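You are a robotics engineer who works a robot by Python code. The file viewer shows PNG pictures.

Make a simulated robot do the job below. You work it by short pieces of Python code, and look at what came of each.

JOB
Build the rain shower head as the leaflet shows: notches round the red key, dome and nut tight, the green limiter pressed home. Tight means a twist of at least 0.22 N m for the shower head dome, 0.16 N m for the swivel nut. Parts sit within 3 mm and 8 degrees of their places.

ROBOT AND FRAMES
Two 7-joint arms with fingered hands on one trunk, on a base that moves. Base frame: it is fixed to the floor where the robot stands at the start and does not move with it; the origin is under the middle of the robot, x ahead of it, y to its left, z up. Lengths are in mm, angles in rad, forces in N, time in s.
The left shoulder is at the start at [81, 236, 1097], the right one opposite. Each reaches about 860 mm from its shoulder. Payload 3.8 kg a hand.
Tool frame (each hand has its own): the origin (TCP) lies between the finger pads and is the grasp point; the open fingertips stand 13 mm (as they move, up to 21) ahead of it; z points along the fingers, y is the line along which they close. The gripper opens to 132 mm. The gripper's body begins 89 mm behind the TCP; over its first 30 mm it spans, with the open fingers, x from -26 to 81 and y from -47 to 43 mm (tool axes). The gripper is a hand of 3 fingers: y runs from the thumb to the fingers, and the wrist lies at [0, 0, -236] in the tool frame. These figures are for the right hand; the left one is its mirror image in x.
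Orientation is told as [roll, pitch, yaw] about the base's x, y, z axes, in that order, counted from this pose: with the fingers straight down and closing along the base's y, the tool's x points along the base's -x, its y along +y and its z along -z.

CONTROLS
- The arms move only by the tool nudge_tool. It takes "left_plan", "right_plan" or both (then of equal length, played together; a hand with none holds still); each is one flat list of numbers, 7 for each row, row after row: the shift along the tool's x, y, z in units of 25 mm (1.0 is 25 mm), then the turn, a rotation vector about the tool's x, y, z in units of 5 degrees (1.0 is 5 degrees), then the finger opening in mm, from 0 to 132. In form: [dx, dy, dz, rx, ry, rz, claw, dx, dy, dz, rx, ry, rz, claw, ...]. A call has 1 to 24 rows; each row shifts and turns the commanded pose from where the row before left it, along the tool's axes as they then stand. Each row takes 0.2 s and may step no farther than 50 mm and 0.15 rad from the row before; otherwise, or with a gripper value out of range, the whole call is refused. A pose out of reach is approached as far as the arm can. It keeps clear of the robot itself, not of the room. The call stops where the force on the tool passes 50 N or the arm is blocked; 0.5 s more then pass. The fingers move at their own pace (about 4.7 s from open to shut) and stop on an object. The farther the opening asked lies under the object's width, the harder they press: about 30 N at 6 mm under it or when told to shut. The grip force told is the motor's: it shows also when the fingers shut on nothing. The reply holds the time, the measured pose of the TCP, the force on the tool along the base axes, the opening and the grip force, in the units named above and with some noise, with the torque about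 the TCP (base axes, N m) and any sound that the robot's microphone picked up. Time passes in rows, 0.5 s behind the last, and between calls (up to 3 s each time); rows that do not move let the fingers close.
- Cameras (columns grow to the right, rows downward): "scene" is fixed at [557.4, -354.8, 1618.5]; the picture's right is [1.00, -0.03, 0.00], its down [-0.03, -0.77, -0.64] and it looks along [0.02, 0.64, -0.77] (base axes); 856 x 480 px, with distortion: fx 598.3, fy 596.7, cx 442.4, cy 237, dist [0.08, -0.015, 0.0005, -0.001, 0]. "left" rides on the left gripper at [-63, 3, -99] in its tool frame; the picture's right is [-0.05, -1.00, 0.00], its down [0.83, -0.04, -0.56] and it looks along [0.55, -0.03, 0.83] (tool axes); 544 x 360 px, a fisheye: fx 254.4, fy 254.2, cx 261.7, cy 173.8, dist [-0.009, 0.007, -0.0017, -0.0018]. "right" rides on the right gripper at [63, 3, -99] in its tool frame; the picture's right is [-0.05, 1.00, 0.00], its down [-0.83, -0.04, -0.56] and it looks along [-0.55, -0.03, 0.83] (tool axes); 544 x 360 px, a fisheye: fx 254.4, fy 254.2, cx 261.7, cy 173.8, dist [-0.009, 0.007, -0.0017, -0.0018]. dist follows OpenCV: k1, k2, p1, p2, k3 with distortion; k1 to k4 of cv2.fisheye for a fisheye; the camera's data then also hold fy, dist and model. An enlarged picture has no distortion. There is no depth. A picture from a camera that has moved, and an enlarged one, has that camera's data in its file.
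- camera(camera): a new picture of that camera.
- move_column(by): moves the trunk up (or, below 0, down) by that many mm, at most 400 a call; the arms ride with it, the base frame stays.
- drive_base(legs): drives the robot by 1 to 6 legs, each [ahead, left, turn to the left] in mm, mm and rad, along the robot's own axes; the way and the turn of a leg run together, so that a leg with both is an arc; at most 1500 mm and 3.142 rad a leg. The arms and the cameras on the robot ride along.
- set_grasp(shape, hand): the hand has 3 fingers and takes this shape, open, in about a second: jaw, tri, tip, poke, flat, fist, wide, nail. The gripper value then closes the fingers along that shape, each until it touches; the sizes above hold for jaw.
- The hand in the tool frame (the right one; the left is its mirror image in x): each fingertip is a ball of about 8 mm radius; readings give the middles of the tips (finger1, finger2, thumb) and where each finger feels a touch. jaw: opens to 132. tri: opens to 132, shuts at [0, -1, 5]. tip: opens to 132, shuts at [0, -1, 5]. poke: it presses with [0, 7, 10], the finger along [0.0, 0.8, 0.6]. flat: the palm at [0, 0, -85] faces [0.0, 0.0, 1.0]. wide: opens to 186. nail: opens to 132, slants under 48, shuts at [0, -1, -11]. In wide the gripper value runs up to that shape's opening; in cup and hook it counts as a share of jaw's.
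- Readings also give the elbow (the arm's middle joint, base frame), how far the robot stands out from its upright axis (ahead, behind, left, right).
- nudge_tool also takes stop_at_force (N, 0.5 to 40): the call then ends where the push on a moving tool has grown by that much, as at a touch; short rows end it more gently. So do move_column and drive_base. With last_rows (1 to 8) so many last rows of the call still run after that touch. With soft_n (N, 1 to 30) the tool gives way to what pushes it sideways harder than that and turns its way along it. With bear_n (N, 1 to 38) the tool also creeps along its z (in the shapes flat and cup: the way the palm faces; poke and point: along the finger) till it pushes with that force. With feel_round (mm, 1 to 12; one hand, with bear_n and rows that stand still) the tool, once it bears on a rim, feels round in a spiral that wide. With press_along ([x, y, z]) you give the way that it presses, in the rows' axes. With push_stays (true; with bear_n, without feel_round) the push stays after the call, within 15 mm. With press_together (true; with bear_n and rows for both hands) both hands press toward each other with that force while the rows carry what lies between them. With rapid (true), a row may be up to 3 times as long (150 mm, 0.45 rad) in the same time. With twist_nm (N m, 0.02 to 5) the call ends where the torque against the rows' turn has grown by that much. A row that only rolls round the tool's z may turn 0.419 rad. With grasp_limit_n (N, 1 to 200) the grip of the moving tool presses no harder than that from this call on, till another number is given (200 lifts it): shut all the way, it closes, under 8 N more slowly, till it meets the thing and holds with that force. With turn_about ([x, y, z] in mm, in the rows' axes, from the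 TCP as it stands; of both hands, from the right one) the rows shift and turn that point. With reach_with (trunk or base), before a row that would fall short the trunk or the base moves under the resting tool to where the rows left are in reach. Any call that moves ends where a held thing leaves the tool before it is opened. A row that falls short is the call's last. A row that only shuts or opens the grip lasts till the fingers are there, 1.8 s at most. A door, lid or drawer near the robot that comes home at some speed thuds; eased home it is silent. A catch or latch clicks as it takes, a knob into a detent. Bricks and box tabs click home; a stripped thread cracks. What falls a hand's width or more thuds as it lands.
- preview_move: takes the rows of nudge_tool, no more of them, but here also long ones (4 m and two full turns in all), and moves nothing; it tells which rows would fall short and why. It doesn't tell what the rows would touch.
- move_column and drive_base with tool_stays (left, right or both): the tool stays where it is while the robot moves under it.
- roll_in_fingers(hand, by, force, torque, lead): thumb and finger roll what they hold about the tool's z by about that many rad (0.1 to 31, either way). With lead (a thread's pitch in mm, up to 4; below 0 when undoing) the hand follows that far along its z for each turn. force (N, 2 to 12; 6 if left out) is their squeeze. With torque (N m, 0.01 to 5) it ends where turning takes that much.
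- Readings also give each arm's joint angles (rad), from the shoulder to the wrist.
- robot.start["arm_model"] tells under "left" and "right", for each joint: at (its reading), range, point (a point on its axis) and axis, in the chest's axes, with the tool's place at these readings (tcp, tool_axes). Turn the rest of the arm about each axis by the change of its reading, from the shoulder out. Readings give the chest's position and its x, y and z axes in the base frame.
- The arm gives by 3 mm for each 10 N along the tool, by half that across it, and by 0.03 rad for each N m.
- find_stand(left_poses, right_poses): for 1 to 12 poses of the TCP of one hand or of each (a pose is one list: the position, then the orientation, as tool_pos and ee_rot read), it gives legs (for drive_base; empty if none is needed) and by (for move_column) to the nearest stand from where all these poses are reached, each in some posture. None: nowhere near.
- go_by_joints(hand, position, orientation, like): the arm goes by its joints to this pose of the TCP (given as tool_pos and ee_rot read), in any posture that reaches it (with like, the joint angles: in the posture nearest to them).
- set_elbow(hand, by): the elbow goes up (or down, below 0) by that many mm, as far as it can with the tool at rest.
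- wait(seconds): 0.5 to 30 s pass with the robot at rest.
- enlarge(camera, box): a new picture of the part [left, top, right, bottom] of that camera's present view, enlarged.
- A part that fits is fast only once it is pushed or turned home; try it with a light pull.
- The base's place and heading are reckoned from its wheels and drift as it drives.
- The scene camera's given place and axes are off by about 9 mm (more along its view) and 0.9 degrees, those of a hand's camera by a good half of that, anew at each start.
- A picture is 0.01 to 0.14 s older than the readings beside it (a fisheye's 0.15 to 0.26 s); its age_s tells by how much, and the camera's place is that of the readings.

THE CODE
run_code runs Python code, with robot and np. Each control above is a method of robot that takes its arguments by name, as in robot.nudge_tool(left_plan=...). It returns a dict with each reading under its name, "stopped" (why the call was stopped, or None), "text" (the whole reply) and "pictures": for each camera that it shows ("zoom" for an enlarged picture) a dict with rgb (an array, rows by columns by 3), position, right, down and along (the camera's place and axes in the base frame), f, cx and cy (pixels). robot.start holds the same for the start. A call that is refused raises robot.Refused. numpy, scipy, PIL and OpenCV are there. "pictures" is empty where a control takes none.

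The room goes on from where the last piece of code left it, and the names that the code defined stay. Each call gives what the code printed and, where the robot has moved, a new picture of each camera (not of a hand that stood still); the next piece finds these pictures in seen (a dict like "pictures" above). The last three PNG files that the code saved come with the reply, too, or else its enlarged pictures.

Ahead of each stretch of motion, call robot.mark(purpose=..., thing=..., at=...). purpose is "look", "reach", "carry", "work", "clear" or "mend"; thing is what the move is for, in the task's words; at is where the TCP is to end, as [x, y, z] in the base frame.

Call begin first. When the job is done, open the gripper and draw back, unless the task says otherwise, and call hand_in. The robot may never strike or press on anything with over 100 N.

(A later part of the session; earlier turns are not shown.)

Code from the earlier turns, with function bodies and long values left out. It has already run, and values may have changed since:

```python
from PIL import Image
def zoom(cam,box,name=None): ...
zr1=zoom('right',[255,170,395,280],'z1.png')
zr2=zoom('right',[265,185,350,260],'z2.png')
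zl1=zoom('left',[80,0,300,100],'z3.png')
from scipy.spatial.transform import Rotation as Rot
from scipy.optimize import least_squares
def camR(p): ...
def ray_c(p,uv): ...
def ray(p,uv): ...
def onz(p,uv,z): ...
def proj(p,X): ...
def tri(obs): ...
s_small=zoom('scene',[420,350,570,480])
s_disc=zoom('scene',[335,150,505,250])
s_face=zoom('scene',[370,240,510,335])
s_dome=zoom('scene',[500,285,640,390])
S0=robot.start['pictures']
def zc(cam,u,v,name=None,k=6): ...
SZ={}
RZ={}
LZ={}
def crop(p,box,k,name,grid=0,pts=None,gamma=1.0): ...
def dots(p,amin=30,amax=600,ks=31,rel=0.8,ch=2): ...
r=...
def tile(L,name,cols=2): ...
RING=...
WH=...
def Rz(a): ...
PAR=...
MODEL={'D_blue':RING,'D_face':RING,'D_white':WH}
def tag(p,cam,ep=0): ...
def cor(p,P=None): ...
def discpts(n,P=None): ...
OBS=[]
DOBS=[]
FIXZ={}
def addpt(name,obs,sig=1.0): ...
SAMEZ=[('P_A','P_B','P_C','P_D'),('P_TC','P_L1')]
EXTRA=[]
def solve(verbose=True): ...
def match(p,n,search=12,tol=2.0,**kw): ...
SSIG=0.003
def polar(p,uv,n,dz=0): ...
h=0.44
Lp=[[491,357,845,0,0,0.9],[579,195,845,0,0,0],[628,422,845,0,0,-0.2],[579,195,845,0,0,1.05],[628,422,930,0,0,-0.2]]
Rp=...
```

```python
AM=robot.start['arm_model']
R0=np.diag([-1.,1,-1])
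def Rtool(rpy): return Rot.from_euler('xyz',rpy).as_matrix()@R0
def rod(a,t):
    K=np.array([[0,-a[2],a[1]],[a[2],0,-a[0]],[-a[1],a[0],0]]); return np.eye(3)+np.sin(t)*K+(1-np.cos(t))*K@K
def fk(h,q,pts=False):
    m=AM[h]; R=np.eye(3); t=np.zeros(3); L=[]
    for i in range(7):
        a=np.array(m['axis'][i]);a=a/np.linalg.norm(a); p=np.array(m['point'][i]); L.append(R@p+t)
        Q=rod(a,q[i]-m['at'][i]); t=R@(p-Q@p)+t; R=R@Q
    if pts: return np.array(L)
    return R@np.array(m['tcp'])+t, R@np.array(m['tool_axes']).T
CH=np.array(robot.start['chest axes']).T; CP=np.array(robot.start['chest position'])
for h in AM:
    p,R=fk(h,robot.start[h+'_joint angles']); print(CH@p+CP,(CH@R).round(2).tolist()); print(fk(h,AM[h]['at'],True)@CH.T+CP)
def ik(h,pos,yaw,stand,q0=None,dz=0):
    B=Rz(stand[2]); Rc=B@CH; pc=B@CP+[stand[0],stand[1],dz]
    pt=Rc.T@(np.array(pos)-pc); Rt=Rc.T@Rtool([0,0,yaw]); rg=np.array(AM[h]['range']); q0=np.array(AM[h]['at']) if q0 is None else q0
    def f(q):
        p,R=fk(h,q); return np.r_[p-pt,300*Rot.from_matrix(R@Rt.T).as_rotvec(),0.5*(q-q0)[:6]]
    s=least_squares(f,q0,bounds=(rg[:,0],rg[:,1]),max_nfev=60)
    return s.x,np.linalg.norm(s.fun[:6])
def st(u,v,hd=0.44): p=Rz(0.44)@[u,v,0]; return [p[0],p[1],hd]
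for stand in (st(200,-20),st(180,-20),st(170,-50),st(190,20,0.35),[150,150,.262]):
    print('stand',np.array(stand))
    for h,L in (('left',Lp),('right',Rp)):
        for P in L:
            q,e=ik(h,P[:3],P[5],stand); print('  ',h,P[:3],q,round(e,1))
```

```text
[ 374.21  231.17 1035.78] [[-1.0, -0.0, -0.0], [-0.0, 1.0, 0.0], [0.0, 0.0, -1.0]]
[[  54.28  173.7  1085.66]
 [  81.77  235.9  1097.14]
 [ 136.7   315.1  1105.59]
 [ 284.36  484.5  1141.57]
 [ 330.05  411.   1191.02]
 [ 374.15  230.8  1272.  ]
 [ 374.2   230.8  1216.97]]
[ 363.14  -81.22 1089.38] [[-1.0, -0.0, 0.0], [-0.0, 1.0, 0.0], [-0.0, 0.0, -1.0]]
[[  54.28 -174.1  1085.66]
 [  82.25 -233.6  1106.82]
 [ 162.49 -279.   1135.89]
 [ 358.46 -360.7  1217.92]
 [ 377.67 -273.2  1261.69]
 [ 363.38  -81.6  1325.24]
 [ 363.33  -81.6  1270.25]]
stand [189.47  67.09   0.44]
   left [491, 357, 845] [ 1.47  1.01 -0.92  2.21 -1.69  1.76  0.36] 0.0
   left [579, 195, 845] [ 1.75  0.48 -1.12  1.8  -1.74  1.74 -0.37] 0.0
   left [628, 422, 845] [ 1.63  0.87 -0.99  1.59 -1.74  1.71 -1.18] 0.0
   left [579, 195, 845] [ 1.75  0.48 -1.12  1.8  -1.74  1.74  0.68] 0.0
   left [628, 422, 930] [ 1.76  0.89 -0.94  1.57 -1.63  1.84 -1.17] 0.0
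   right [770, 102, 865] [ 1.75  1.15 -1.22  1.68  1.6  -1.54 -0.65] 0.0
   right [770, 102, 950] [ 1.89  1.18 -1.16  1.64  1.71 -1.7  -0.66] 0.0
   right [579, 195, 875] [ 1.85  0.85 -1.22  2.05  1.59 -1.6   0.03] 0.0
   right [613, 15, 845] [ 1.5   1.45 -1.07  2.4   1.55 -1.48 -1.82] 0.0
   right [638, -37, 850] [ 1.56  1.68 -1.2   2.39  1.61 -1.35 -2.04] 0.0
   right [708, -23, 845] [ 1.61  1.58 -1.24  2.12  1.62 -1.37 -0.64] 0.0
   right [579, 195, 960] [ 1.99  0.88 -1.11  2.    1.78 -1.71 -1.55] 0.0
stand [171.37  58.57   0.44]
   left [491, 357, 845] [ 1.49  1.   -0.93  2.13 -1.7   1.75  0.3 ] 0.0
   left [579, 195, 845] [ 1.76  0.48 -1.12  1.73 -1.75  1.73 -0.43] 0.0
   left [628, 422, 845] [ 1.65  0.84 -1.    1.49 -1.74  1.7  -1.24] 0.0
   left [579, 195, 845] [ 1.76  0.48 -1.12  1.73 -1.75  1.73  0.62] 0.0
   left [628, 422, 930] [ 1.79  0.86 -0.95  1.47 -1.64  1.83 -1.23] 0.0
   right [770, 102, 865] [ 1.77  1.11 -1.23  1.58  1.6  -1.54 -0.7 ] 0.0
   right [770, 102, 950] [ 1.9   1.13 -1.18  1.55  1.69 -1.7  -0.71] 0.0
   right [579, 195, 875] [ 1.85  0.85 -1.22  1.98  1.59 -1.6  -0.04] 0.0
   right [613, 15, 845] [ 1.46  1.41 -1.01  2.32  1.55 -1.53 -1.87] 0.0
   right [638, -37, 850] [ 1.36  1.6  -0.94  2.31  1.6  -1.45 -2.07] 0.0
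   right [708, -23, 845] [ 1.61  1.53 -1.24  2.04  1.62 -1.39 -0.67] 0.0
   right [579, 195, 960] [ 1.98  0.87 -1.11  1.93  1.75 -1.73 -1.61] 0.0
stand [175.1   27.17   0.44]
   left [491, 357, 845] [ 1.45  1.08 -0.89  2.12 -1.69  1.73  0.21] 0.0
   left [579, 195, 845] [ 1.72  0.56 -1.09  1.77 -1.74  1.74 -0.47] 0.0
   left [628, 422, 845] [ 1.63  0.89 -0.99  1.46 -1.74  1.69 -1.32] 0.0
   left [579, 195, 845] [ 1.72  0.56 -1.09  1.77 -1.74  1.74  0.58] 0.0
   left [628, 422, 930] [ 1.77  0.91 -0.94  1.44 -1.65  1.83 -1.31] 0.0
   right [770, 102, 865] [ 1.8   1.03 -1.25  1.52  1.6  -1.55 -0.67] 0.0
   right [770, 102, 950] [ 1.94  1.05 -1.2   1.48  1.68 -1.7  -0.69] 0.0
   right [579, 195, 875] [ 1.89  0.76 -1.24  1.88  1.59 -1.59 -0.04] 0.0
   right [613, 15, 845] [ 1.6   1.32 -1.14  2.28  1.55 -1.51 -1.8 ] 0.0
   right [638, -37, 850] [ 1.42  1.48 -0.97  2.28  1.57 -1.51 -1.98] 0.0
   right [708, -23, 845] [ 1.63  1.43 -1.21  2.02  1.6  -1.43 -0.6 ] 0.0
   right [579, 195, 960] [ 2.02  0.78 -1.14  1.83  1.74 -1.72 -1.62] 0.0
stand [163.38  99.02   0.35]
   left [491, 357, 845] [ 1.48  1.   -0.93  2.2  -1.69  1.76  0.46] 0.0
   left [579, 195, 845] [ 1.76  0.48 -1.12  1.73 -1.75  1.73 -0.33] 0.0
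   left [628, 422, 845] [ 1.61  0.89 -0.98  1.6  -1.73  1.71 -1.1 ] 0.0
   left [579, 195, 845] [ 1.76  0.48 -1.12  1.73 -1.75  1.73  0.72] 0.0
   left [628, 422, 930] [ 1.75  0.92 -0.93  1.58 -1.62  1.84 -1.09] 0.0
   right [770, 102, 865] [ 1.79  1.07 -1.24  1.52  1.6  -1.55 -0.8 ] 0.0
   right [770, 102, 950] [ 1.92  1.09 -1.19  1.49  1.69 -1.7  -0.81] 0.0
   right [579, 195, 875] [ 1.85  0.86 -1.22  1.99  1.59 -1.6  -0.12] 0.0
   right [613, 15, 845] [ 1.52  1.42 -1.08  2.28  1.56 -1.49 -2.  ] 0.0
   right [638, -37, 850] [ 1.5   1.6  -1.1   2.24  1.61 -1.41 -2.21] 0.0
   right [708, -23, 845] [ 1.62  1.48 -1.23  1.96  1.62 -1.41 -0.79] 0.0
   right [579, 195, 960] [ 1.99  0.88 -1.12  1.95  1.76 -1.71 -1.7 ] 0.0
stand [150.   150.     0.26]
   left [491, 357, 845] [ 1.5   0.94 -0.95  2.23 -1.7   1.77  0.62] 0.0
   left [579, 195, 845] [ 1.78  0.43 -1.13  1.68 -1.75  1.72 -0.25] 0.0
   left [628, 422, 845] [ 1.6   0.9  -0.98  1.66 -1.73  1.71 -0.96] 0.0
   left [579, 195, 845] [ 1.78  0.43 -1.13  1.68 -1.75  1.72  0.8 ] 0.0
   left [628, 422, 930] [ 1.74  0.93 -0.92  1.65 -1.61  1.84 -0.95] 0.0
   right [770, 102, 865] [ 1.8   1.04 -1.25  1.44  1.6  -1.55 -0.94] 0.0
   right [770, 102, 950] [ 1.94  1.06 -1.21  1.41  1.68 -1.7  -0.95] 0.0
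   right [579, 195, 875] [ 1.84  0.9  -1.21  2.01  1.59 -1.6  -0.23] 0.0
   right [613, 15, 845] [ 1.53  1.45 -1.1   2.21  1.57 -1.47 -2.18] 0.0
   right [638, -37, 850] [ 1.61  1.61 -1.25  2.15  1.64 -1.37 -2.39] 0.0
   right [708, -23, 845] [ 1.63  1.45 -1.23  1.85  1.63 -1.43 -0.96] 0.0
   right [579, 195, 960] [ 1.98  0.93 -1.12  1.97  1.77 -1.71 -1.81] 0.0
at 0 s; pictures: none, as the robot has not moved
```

```python
LOG=[robot.start]
ST=dict(robot.start)
def rec(r,show=('left','right')):
    LOG.append(r); ST.update({k:v for k,v in r.items() if k!='pictures'})
    print('t',r.get('t'),'stopped:',r.get('stopped'))
    for h in show:
        print(' ',h,'pos',r.get(h+'_tool_pos'),'rot',r.get(h+'_ee_rot'),'F',r.get(h+'_ft_force'),'T',r.get(h+'_torque'),'w',r.get(h+'_gripper_width'),'gf',r.get(h+'_gripper_force'))
        print('    tips',r.get(h+'_fingertips'),'q',r.get(h+'_joint angles'))
    ex={k:v for k,v in r.items() if k not in robot.start}
    if ex: print('  extra',ex)
    return r
robot.mark(purpose='reach',thing='blue nozzle disc',at=[425,428,1035])
r=rec(robot.drive_base(legs=[[182,38,0.40]]))
print(r['text'])
```

```text
t 2.0 stopped: None
  left pos [422.4, 431.1, 1034.4] rot [-0.001, 0.003, 0.399] F [-0.3, 0.5, -0.2] T [0.01, 0.01, -0.01] w 131.9 gf 0.0
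    tips [[-11.9, 73.8, 5.0], [11.7, 74.1, 4.4], [-0.8, -74.8, 3.7]] q [1.696, 1.367, -0.579, 2.176, -1.138, 1.983, -0.239]
  right pos [534.6, 138.3, 1088.6] rot [-0.001, 0.0, 0.399] F [-0.5, 0.1, 0.6] T [-0.02, 0.0, 0.02] w 131.7 gf 0.1
    tips [[12.3, 73.6, 5.2], [-11.8, 74.0, 4.1], [-0.8, -74.7, 4.7]] q [2.196, 0.984, -0.937, 1.993, 2.089, -1.89, 0.075]
t: 2.0
left_tool_pos: [422.4, 431.1, 1034.4]
left_ee_rot: [-0.001, 0.003, 0.399]
left_ft_force: [-0.3, 0.5, -0.2]
left_torque: [0.01, 0.01, -0.01]
left_gripper_width: 131.9
left_gripper_force: 0.0
left_shape: jaw
left_fingertips: [[-11.9, 73.8, 5.0], [11.7, 74.1, 4.4], [-0.8, -74.8, 3.7]]
left_joint angles: [1.696, 1.367, -0.579, 2.176, -1.138, 1.983, -0.239]
left_elbow: [241.4, 631.9, 1142.8]
right_tool_pos: [534.6, 138.3, 1088.6]
right_ee_rot: [-0.001, 0.0, 0.399]
right_ft_force: [-0.5, 0.1, 0.6]
right_torque: [-0.02, 0.0, 0.02]
right_gripper_width: 131.7
right_gripper_force: 0.1
right_shape: jaw
right_fingertips: [[12.3, 73.6, 5.2], [-11.8, 74.0, 4.1], [-0.8, -74.7, 4.7]]
right_joint angles: [2.196, 0.984, -0.937, 1.993, 2.089, -1.89, 0.075]
right_elbow: [639.5, -118.9, 1217.5]
trunk travel left (down, up): [-394.0, 88.0]
robot x, y, heading: [168.1, 70.2, 0.405]
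stands out: [462.0, 280.0, 557.0, 429.0]
chest position: [201.4, 87.5, 1093.3]
chest axes: [[0.8369, 0.3538, -0.4177], [-0.3895, 0.921, -0.0002], [0.3846, 0.1629, 0.9086]]
at 2 s; pictures: scene, right, left
```

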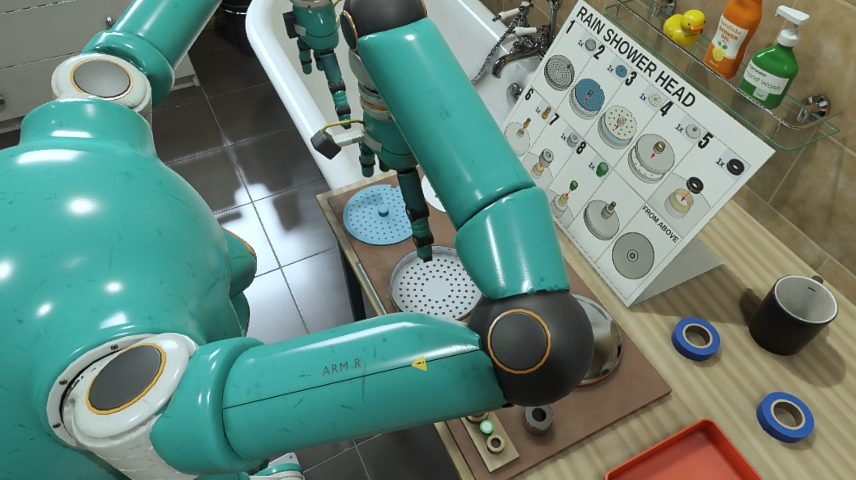

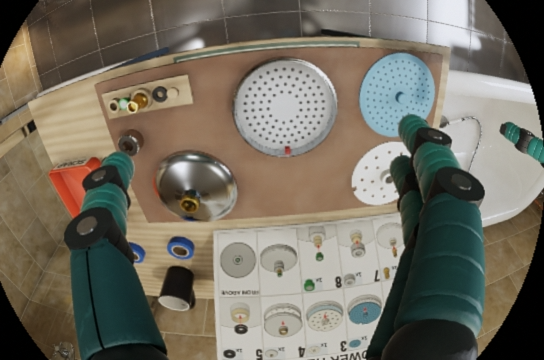

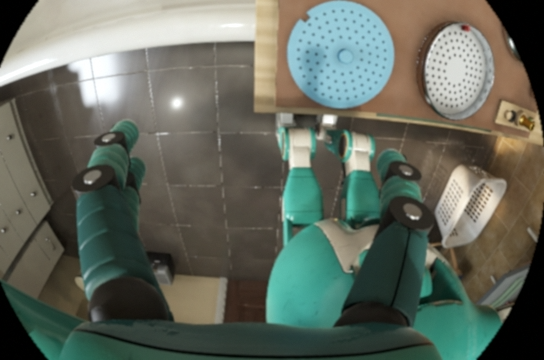

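```python
PAR['ep0']=np.zeros(3)
def cam(c): return tag(robot.camera(camera=c)['pictures'][c],c,1)
def zat(c,X,rad,base=None,name=None):
    b=cor(base or cam(c)); X=np.array(X,float)
    a=np.linspace(0,2*np.pi,16); uv=proj(b,X+rad*np.c_[np.cos(a),np.sin(a),0*a]); H,W=b['rgb'].shape[:2]
    lo=np.clip(uv.min(0),0,[W-20,H-20]); hi=np.clip(np.maximum(uv.max(0),lo+20),20,[W,H])
    return tag(zoom(c,[int(lo[0]),int(lo[1]),int(hi[0]),int(hi[1])],name),c,1)
V1={}
for c in ('right','left'):
    b=cam(c)
    for n in ('D_blue','D_face'): V1[c,n]=zat(c,PAR[n][:3],78,b)
    V1[c,'strip']=zat(c,PAR['P_stem']-[0,0,30],75,b)
b=cam('right')
V1['right','D_white']=zat('right',PAR['D_white'][:3],75,b); V1['right','dome']=zat('right',PAR['P_dome']-[0,0,25],80,b)
tile([crop(p,(0,0,544,544),1,None,50,pts=proj(cor(p),np.vstack([discpts(n) for n in MODEL]+[PAR[k] for k in PAR if k[0]=='P']))) for p in V1.values()],'a.png',3)
lf=zoom('right',[215,222,405,340]); Image.fromarray(lf['rgb'][::-1,::-1]).resize((1088,1088),Image.LANCZOS).save('b.png')
```

```text
at 2 s; pictures: a.png, b.png
```

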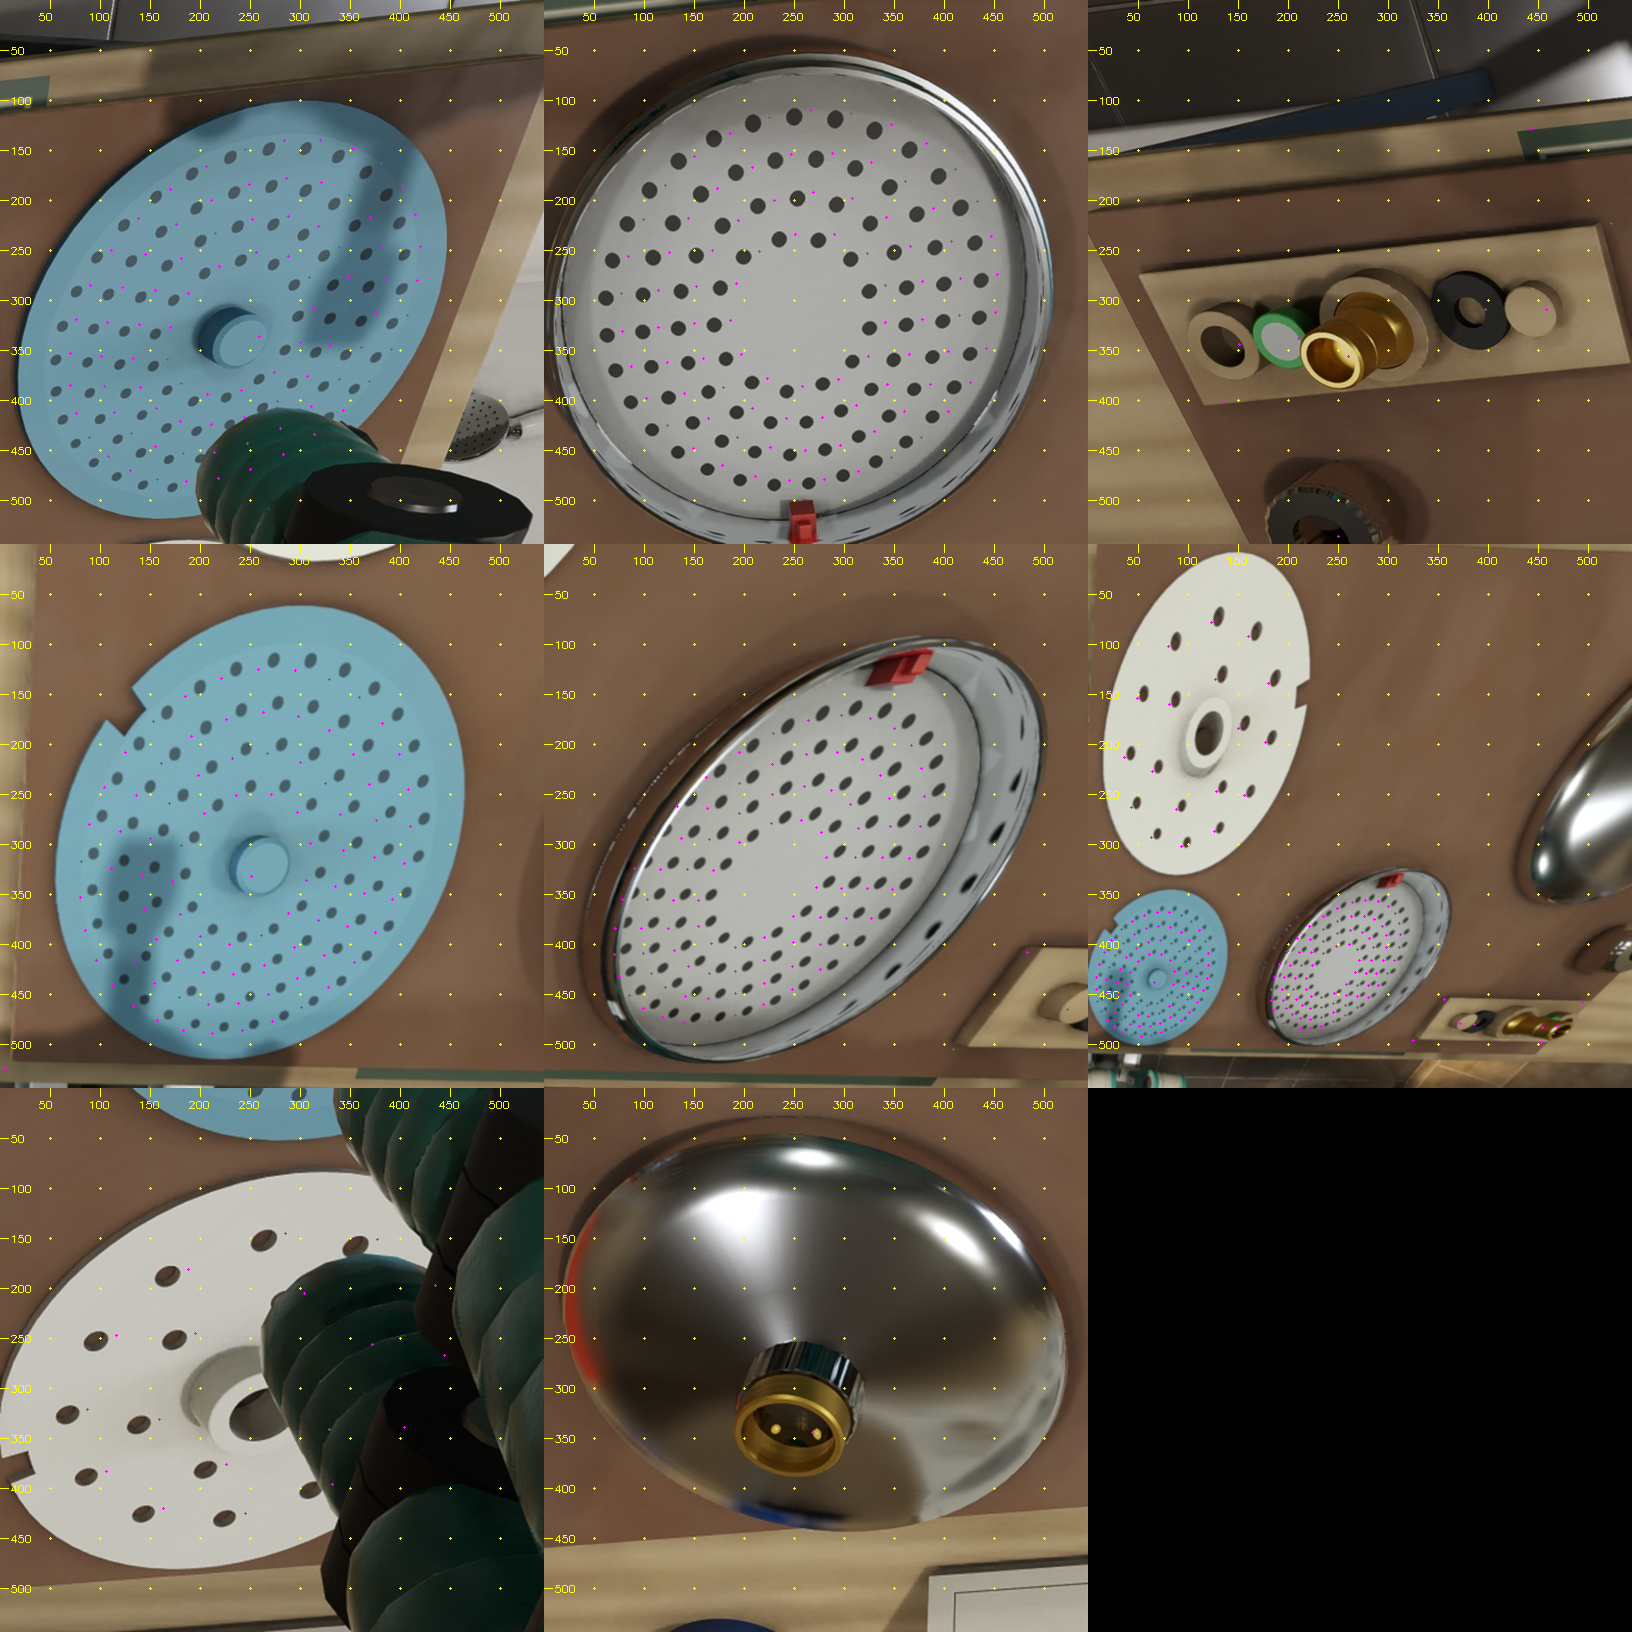

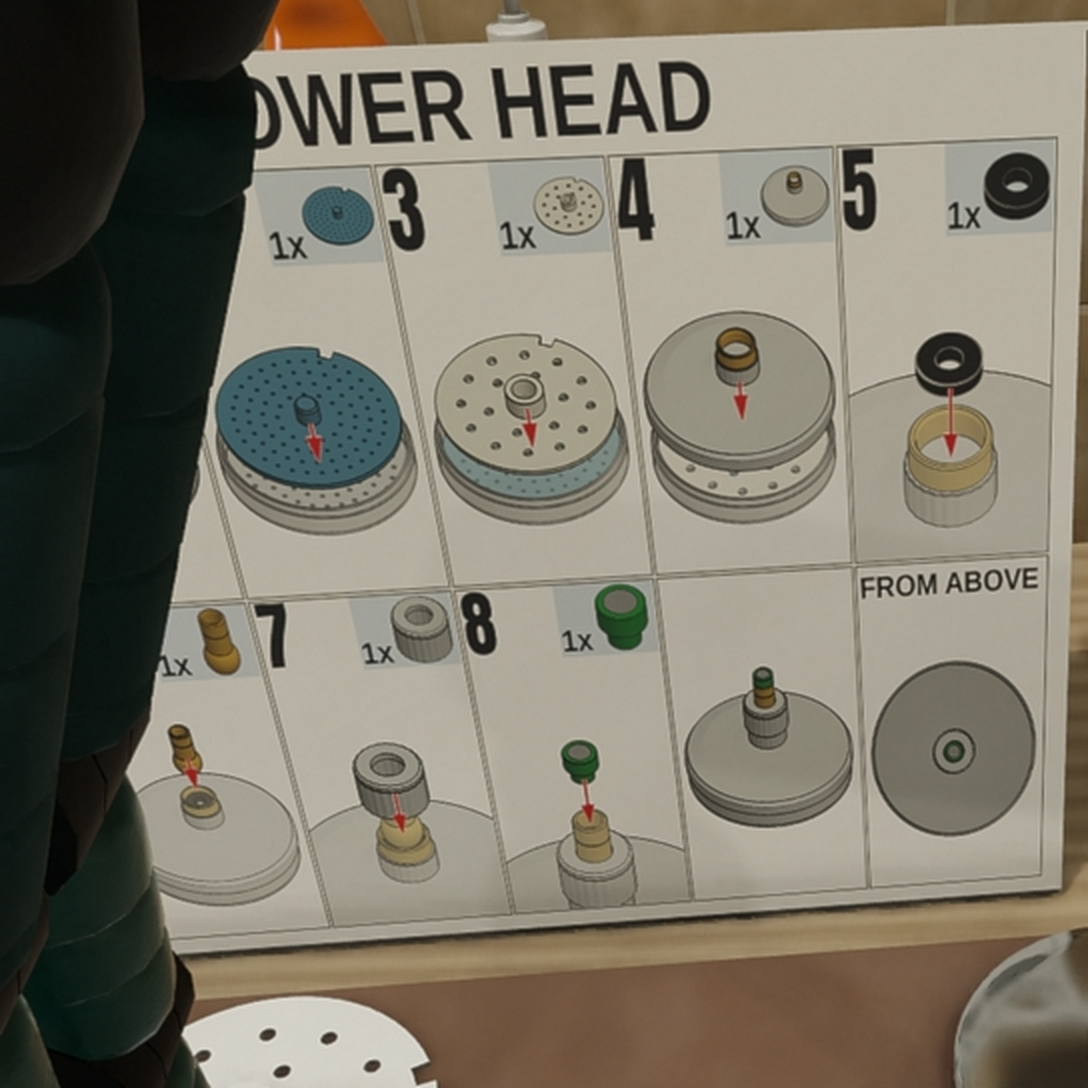

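```python
for c in ('right','left'):
    for n in ('D_blue','D_face'): DOBS.append(match(V1[c,n],n,8))
DOBS.append(match(V1['right','D_white'],'D_white',8,amin=100,amax=800,rel=0.7,ks=41))
DOBS.append(match(V1['left','strip'],'D_white',8,amin=40,amax=300,rel=0.75))
p=V1['right','strip']
addpt('stem',[(p,(244,358))]); addpt('peg',[(p,(441.5,309.5))]); addpt('cup',[(p,(132,346))]); addpt('washer',[(p,(381,311.5))]); addpt('C',[(p,(116,405))],1.5); addpt('D',[(p,(50,275))],1.5); addpt('A',[(p,(507,225.5))],1.5); addpt('L1',[(p,(429,132))],1.5)
addpt('dome',[(V1['right','dome'],(245,347))],1.5)
solve()
```

```text
D_blue right dots 80 matched 80 shift [75.2 -3.5  3.2]
D_face right dots 88 matched 88 shift [79.6 -2.8  4. ]
D_blue left dots 88 matched 88 shift [83.7 -4.2  2.5]
D_face left dots 88 matched 88 shift [76.2 -3.5  2.5]
D_white right dots 12 matched 12 shift [10.2 -3.5  4.8]
D_white left dots 18 matched 18 shift [17.1 -3.5  2.5]
scene [ 5.27 -4.7  13.63 -0.44  0.26 -0.06] +- [3.52 2.77 4.09 0.03 0.13 0.16]
left [ 0.74 11.01 -4.51  0.06 -0.05 -0.22] +- [2.18 4.12 3.23 0.04 0.11 0.17]
right [-1.74 -4.93  4.   -0.33  0.14  0.4 ] +- [2.15 3.05 4.02 0.03 0.11 0.17]
scale [100.1] +- [0.29]
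D_blue [489.01 349.74 833.9  345.1 ] +- [3.37 2.43 3.86 0.2 ]
D_face [576.69 188.51 833.33 295.16] +- [3.27 2.4  3.86 0.2 ]
D_white [625.1  413.75 832.35   0.09] +- [3.48 2.46 3.86 0.2 ]
P_TC [364.94 409.6  818.47] +- [3.45 2.6  3.91]
P_MC [387.87 391.41 830.02] +- [3.43 2.69 4.06]
P_A [571.6   42.26 837.57] +- [3.25 2.48 3.87]
P_B [610.9   60.67 837.55] +- [3.27 2.49 3.87]
P_C [674.2  -74.47 837.57] +- [3.34 2.62 3.87]
P_D [635.13 -93.16 837.56] +- [3.33 2.62 3.87]
P_L1 [557.16  10.35 818.5 ] +- [3.26 2.5  3.91]
P_green [634.31 -41.73 854.01] +- [3.3  2.56 3.87]
P_stem [622.9  -16.03 879.28] +- [3.28 2.53 3.83]
P_nut [703.9  -27.8  853.42] +- [3.34 2.6  3.88]
P_washer [609.63   9.61 843.16] +- [3.27 2.51 3.87]
P_peg [601.43  28.98 847.11] +- [3.27 2.49 3.87]
P_cup [644.04 -61.84 850.83] +- [3.31 2.58 3.86]
P_dome [766.02  95.61 878.49] +- [3.38 2.57 3.86]
P_bknob [489.02 349.74 846.17] +- [3.37 2.43 3.9 ]
ep0 [ 3.91 -4.27 -0.16] +- [1.25 1.62 0.02]
[('scene', 0.9), ('left', 1.6), ('right', 1.1), ('P_TC:right', 1.0), ('P_C:right', 1.6), ('P_D:right', 1.0), ('P_peg:scene', 0.9), ('P_cup:right', 1.8), ('P_dome:right', 1.0), ('P_peg:right', 1.1), ('P_cup:right', 1.1), ('P_C:right', 0.8), ('P_dome:right', 1.3), ('D_face:right', 1.3), ('D_face:left', 1.2), ('D_white:right', 0.9)]
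at 2 s; pictures: none, as the robot has not moved
```

```python
for h in ('left','right'):
    for r,p in ((robot.start,S0[h]),(LOG[1],V1[h,'D_blue'])):
        R=Rtool(r[h+'_ee_rot']); print(h,R.T@(p['position']-np.array(r[h+'_tool_pos'])),Rot.from_matrix(R.T@camR(p)).as_rotvec()*1000)
for a,b in ((S0['left'],S0['right']),(V1['left','D_blue'],V1['right','D_blue'])):
    print(camR(a).T@(b['position']-a['position']),Rot.from_matrix(camR(a).T@camR(b)).as_rotvec()*1000, a['position'][2],b['position'][2],camR(a)[2]*1000,camR(b)[2]*1000)
```

```text
left [-62.7   2.9 -99.2] [ -450.82   476.61 -1570.14]
left [ -63.19    2.22 -100.19] [ -449.2    475.27 -1574.76]
right [ 62.31   2.31 -98.4 ] [-454.3  -473.75 1569.93]
right [ 61.98   2.7  -99.9 ] [-452.45 -474.47 1572.23]
[304.96 155.48  40.1 ] [    4.16  1685.72 -2526.81] 1134.2 1187.2 [   0.34  554.78 -832.  ] [   2.42  555.07 -831.8 ]
[304.99 157.01  40.26] [    2.61  1683.61 -2523.89] 1134.4 1188.5 [   1.17  555.5  -831.52] [   0.48  554.4  -832.25]
at 2 s; pictures: none, as the robot has not moved
```

```python
import time
MOUNT={'left':(np.array([-62.6,2.6,-99.4]),Rot.from_rotvec([-.452,.475,-1.5715]).as_matrix()),'right':(np.array([62.6,2.6,-99.4]),Rot.from_rotvec([-.452,-.475,1.5715]).as_matrix())}
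CPOSE={}
def rv(v):
    t=np.linalg.norm(v); return np.eye(3) if t<1e-14 else rod(v/t,t)
def regpose(p,r):
    c=p['cam']
    if c=='scene': p['key']='scene0'; CPOSE.setdefault('scene0',(np.array(p['position'],float),camR(p))); return p
    k='N_%s_%.1f'%(c,r['t']); p['key']=k
    if k not in CPOSE:
        R=Rtool(r[c+'_ee_rot']); o=np.array(r[c+'_tool_pos'])+R@MOUNT[c][0]; R=R@MOUNT[c][1]
        CPOSE[k]=((o+p['position'])/2,Rot.from_matrix([R,camR(p)]).mean().as_matrix())
    return p
for p in list(SZ.values())+list(RZ.values())+list(LZ.values())+[s_small,s_disc,s_face,s_dome,zr1,zr2,zl1]+list(S0.values()): regpose(p,robot.start)
for p in V1.values(): regpose(p,LOG[1])
def tag(p,cam,ep=1): p['cam']=cam;p['ep']=ep;return regpose(p,ST)
def cpose(p,P):
    o,R=CPOSE[p['key']]; c=P[p['cam']]
    if p['key'] in P: c=c+P[p['key']]
    o=o+R@c[:3]; R=R@rv(c[3:])
    if p['cam']!='scene' and p['ep']==0:
        e=P['ep0']; Q=rod([0,0,1],e[2]); o=Q@o+[e[0],e[1],0]; R=Q@R
    return o,R
def cor(p,P=None):
    o,R=cpose(p,P or PAR); q=dict(p); q.update(position=o,right=R[:,0],down=R[:,1],along=R[:,2]); return q
def discpts(n,P=None):
    P=P or PAR; d=P[n]; return (MODEL[n]*P['scale'][0])@rod([0,0,1],d[3]).T+d[:3]
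def solve(verbose=True,only=None):
    for o in OBS+DOBS:
        if o[0]['cam']!='scene': PAR.setdefault(o[0]['key'],np.zeros(6))
    keys=list(PAR); sz=np.cumsum([0]+[len(PAR[k]) for k in keys])
    un=lambda x:{k:x[sz[i]:sz[i+1]] for i,k in enumerate(keys)}
    def res(x,det=False):
        P=un(x); R=[]; cache={}
        def pj(p,X):
            if p['key'] not in cache: cache[p['key']]=cpose(p,P)
            o,Rm=cache[p['key']]; c=(X-o)@Rm
            return c[...,:2]/c[...,2:]*p['f']+(p['cx'],p['cy'])
        R.append(('scene',P['scene']/[5,5,9,.009,.009,.009]))
        for c in ('left','right'): R.append((c,P[c]/[3,3,5,.005,.005,.005]))
        R.append(('scale',(P['scale']-1)/SSIG)); R.append(('ep0',P['ep0']/[15,15,.03]))
        for k in P:
            if k[0]=='N': R.append((k,P[k]/[.35,.35,.35,.001,.001,.001]))
        for p,n,uv,s in OBS: R.append((n+':'+p['key'],(pj(p,P[n])-uv)/s))
        DP={n:discpts(n,P) for n in MODEL if n in P}
        for p,n,idx,uv in DOBS: R.append((n+':'+p['key'],(pj(p,DP[n][idx])-uv).ravel()/(0.3*max(1,np.sqrt(len(idx)/10)))))
        for g in SAMEZ:
            z=np.array([P[k][2] for k in g]); R.append(('samez',(z-z.mean())/0.15))
        for f in EXTRA: R.append(('extra',np.atleast_1d(f(P))))
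        return R if det else np.concatenate([r for _,r in R])
    x0=np.concatenate([PAR[k] for k in keys])
    s=least_squares(res,x0,loss='soft_l1',f_scale=3,x_scale='jac',max_nfev=15)
    D=np.linalg.norm(s.jac,axis=0); J=s.jac/D; cov=np.linalg.inv(J.T@J)/np.outer(D,D); sd=un(np.sqrt(np.abs(np.diag(cov))))
    PAR.update({k:v.copy() for k,v in un(s.x).items()})
    if verbose:
        for k in keys:
            if k[0]=='N' or (only and k[0]=='P' and k not in only): continue
            m=np.ones(len(PAR[k])); m[3:]=57.296
            if k=='scale': m*=100
            if k.startswith('ep'): m[2]=57.296
            print(k,PAR[k]*m,'+-',sd[k]*m)
        print([(n,round(float(np.sqrt(np.mean(r**2))),1)) for n,r in res(s.x,True) if np.sqrt(np.mean(r**2))>1.2])
t0=time.time();solve();print(time.time()-t0)
# ---- motion helpers
def meas(h): return np.array(ST[h+'_tool_pos'],float),Rtool(ST[h+'_ee_rot'])
CMD={h:meas(h) for h in AM}
def rows_from(p0,R0_,poses,claws):
    out=[];p,R=p0,R0_
    for (p1,R1),w in zip(poses,claws):
        out+=list(R.T@(p1-p)/25)+list(np.degrees(Rot.from_matrix(R.T@R1).as_rotvec())/5)+[w]; p,R=p1,R1
    return [float(x) for x in out]
def path(h,way,yaw=None,n=None,step=35,astep=0.12,rspan=(0,1),Rend=None,ease=True):
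    """smooth path through waypoints (corners rounded), yaw turned on the way"""
    p0,Ra=CMD[h]; W=[p0]+[np.array(w,float) for w in way]
    for it in range(3 if len(W)>2 else 0):
        N=[W[0]]
        for i in range(1,len(W)-1):
            for j in (i-1,i+1):
                d=W[j]-W[i]; L=np.linalg.norm(d); N.append(W[i]+d*min(0.25,20/max(L,1e-6)))
        W=N+[W[-1]]
    W=np.array(W); s=np.r_[0,np.cumsum(np.linalg.norm(np.diff(W,axis=0),axis=1))]
    Rb=Rend if Rend is not None else (Ra if yaw is None else Rtool([0,0,yaw])); w=Rot.from_matrix(Rb@Ra.T).as_rotvec()
    k=1.25 if ease else 1
    if n is None: n=int(max(1,np.ceil(k*s[-1]/step),np.ceil(np.linalg.norm(w)/astep/(rspan[1]-rspan[0]))))
    t=np.arange(1,n+1)/n; u=0.5*t+0.5*(3*t**2-2*t**3) if ease else t
    return [(np.array([np.interp(ui*s[-1],s,W[:,j]) for j in range(3)]),rv(w*np.clip((ti-rspan[0])/(rspan[1]-rspan[0]),0,1))@Ra) for ui,ti in zip(u,t)]
CLAW={'left':132,'right':132}
def go(plans,claw=None,preview=False,**kw):
    claw=claw or {}; args={}; n=max(len(v) for v in plans.values())
    for h,P in plans.items():
        P=P+[P[-1]]*(n-len(P)); w=claw.get(h,CLAW[h]); w=list(w) if np.ndim(w) else [w]*n; w=w+[w[-1]]*(n-len(w))
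        args[h+'_plan']=rows_from(*CMD[h],P,w)
    if preview: print(robot.preview_move(**args)['text']); return
    r=robot.nudge_tool(**args,**kw); rec(r,tuple(plans))
    for h,P in plans.items():
        CMD[h]=P[-1]; CLAW[h]=args[h+'_plan'][-1]
        p,R=meas(h); print('    err',p-CMD[h][0],Rot.from_matrix(R@CMD[h][1].T).as_rotvec()*1000)
    return r
B=PAR['D_blue']
PL=path('left',[[B[0],B[1],900]],0.95,n=9); PR=path('right',[[745,10,1010]],1.3,n=9)
go({'left':PL,'right':PR},{'left':60},preview=True)
```

```text
scene [ 8.14 -2.97 17.4  -0.27  0.32  0.06] +- [3.   2.44 3.58 0.04 0.13 0.15]
left [ 0.07  4.99 -5.75  0.15 -0.09 -0.14] +- [2.12 2.91 2.77 0.07 0.12 0.16]
right [-0.42 -2.49  8.1  -0.39  0.11  0.56] +- [2.07 2.46 3.05 0.05 0.12 0.16]
scale [100.14] +- [0.29]
D_blue [493.29 353.19 831.91 344.95] +- [2.49 2.15 3.14 0.19]
D_face [580.6  191.68 830.96 294.96] +- [2.44 2.15 3.14 0.19]
D_white [629.46 416.72 830.73  -0.06] +- [2.58 2.22 3.14 0.19]
P_TC [369.21 413.92 815.83] +- [2.58 2.31 3.2 ]
P_MC [392.29 394.89 828.39] +- [2.56 2.41 3.38]
P_A [575.18  45.34 834.86] +- [2.49 2.24 3.15]
P_B [614.55  63.62 834.86] +- [2.5  2.26 3.15]
P_C [677.49 -71.74 834.87] +- [2.64 2.41 3.15]
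P_D [638.36 -90.38 834.84] +- [2.64 2.41 3.15]
P_L1 [560.63  13.46 815.84] +- [2.51 2.26 3.2 ]
P_green [637.59 -39.14 851.64] +- [2.58 2.35 3.16]
P_stem [626.37 -13.26 876.57] +- [2.55 2.31 3.12]
P_nut [707.08 -25.5  851.36] +- [2.61 2.39 3.17]
P_washer [613.16  12.52 840.44] +- [2.52 2.28 3.15]
P_peg [605.01  31.92 844.39] +- [2.51 2.26 3.15]
P_cup [647.37 -59.07 848.11] +- [2.6  2.37 3.14]
P_dome [769.6   97.87 876.36] +- [2.59 2.37 3.14]
P_bknob [493.3  353.19 844.14] +- [2.49 2.15 3.18]
ep0 [ 1.75 -1.21 -0.22] +- [1.26 1.42 0.06]
[('right', 1.2)]
1.0880658626556396
every row is in reach
left fingertips at the last pose, as now bent (base frame): [[441.0, 406.0, 896.0], [427.0, 387.0, 896.0], [555.0, 310.0, 897.0]]
right fingertips at the last pose, as now bent (base frame): [[670.0, 19.0, 1005.0], [676.0, 43.0, 1005.0], [817.0, -9.0, 1006.0]]
at 2 s; pictures: scene
```

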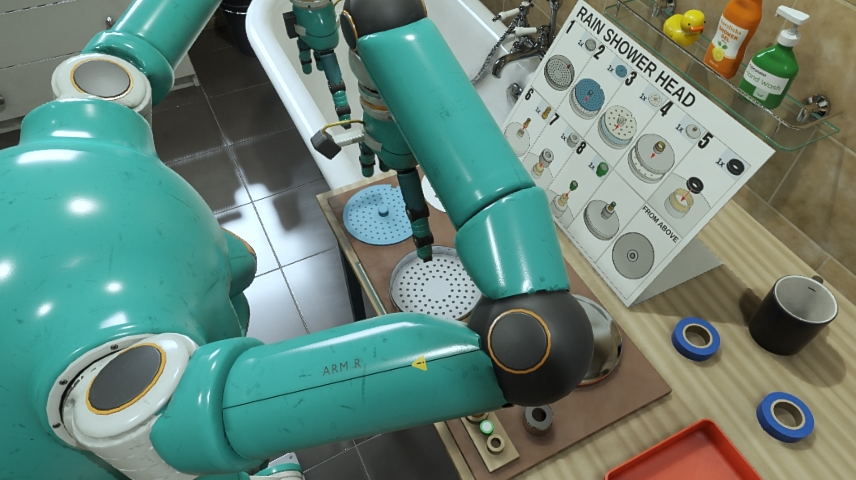

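```python
for h in AM: CMD[h]=(CMD[h][0],Rtool([0,0,0.4]))
PL=path('left',[[B[0],B[1],885]],0.95,n=16); PR=path('right',[[769.6,97.9,945]],2.45,n=16,ease=True)
go({'left':PL,'right':PR},{'left':34,'right':80},preview=True)
```

```text
every row is in reach
left fingertips at the last pose, as now bent (base frame): [[440.0, 406.0, 881.0], [426.0, 387.0, 881.0], [555.0, 310.0, 882.0]]
right fingertips at the last pose, as now bent (base frame): [[731.0, 34.0, 940.0], [713.0, 49.0, 940.0], [817.0, 156.0, 941.0]]
at 2 s; pictures: scene
```

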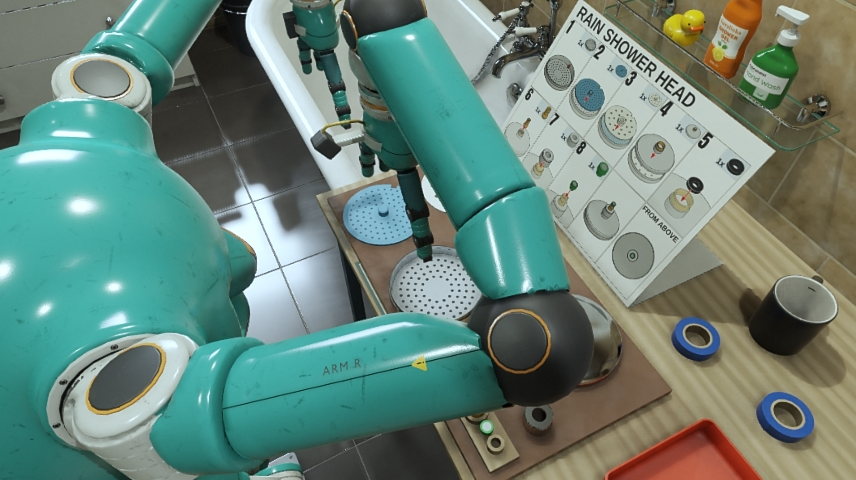

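```python
robot.mark(purpose='reach',thing='blue nozzle disc',at=[float(x) for x in PL[-1][0]])
r=go({'left':PL,'right':PR},{'left':34,'right':80})
print(r['robot x, y, heading'],r['chest position'],r['left_elbow'],r['right_elbow'])
```

```text
t 5.6 stopped: None
  left pos [493.0, 352.3, 886.6] rot [0.002, -0.006, 0.948] F [0.3, 0.5, 0.2] T [0.0, 0.02, 0.01] w 34.6 gf 0.0
    tips [[-11.6, 24.6, 5.0], [12.1, 25.2, 5.3], [-0.2, -26.4, 3.3]] q [1.705, 1.086, -1.065, 2.162, -1.534, 1.663, 0.436]
  right pos [769.0, 99.4, 945.3] rot [0.006, -0.002, 2.448] F [0.1, -0.7, 0.1] T [0.01, 0.0, -0.04] w 79.8 gf 0.0
    tips [[11.3, 48.0, 4.5], [-11.9, 47.8, 5.0], [0.1, -48.4, 4.1]] q [1.838, 1.084, -1.084, 1.52, 1.637, -1.749, -2.756]
  extra {"left joints allow a turn about the tool's z of": [3.316, -2.443], "right joints allow a turn about the tool's z of": [5.76, -0.175]}
    err [-0.29 -0.89  1.6 ] [ 6.04 -1.87 -1.99]
    err [-0.6  1.5  0.3] [-3.34  5.37 -1.99]
[168.4, 70.4, 0.405] [201.1, 85.4, 1095.6] [320.3, 598.1, 1095.5] [651.7, -169.9, 1127.5]
at 6 s; pictures: scene, right, left
```

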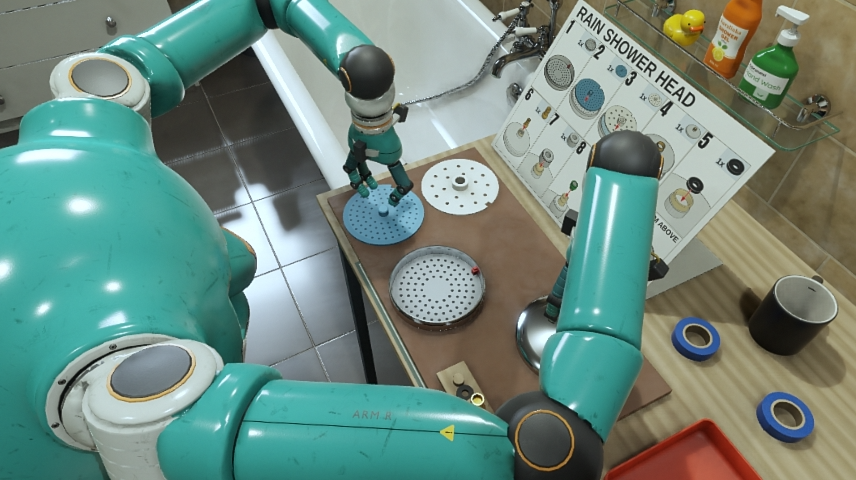

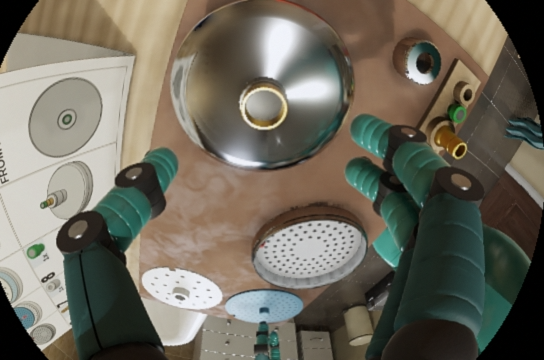

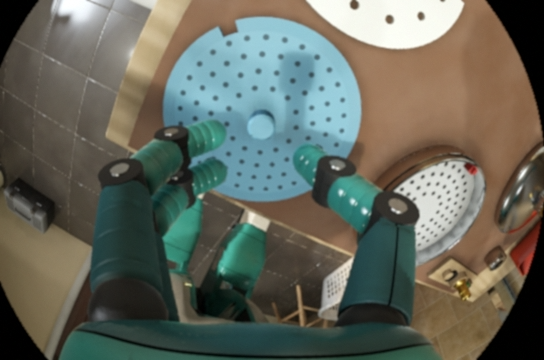

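```python
V2={}
b=cam('left')
V2['lb']=zat('left',PAR['D_blue'][:3],65,b); V2['lf']=zat('left',PAR['D_face'][:3],60,b)
b=cam('right')
V2['rf']=zat('right',PAR['D_face'][:3],70,b); V2['rw']=zat('right',PAR['D_white'][:3],70,b); V2['rd']=zat('right',PAR['P_dome'],28,b); V2['rs']=zat('right',PAR['P_green'],45,b); V2['rn']=zat('right',PAR['P_nut'],35,b)
V2['rb']=zat('right',PAR['P_bknob']+[0,0,20],50,b)
DOBS.append(match(V2['lb'],'D_blue',5)); DOBS.append(match(V2['lf'],'D_face',5,rel=0.7)); DOBS.append(match(V2['rf'],'D_face',8,rel=0.7)); DOBS.append(match(V2['rw'],'D_white',8,amin=15,rel=0.75))
solve(only=['P_dome'])
def allpts(): return np.vstack([discpts(n) for n in MODEL if n in PAR]+[PAR[k] for k in PAR if k[0]=='P'])
def show(L,name,cols=3,gamma=1,pts=None): tile([crop(p,(0,0,p['rgb'].shape[1],p['rgb'].shape[0]),1,None,50,pts=proj(cor(p),allpts() if pts is None else pts),gamma=gamma) for p in L],name,cols)
show(V2.values(),'a.png')
z=tag(zc('scene',383,195),'scene'); _=crop(z,(150,0,700,479),2,'b.png',50,gamma=0.6)
```

```text
D_blue left dots 70 matched 70 shift [62.6  1.   3.2]
D_face left dots 48 matched 48 shift [43.7  1.   3.2]
D_face right dots 79 matched 79 shift [67.9 -0.5  3.2]
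D_white right dots 18 matched 17 shift [15.9  0.2  3.2]
scene [ 9.29 -2.54 17.24 -0.28  0.33  0.08] +- [1.35 1.94 2.63 0.03 0.09 0.1 ]
left [ 1.32  2.93 -7.03  0.03 -0.17 -0.11] +- [0.63 1.68 2.47 0.05 0.08 0.11]
right [-0.98 -1.51  8.59 -0.37  0.01  0.65] +- [0.53 1.65 2.43 0.04 0.08 0.11]
scale [100.11] +- [0.18]
D_blue [494.54 352.45 831.92 344.92] +- [0.57 0.53 2.93 0.13]
D_face [581.76 190.97 830.95 294.94] +- [0.34 0.37 2.93 0.13]
D_white [630.68 415.92 830.7   -0.08] +- [0.56 0.51 2.93 0.13]
P_dome [770.66  97.08 876.38] +- [0.54 0.52 2.95]
ep0 [ 1.54 -1.44 -0.14] +- [0.85 0.95 0.06]
[('right', 1.3), ('N_left_2.0', 1.6), ('N_left_5.6', 1.5)]
at 6 s; pictures: a.png, b.png
```

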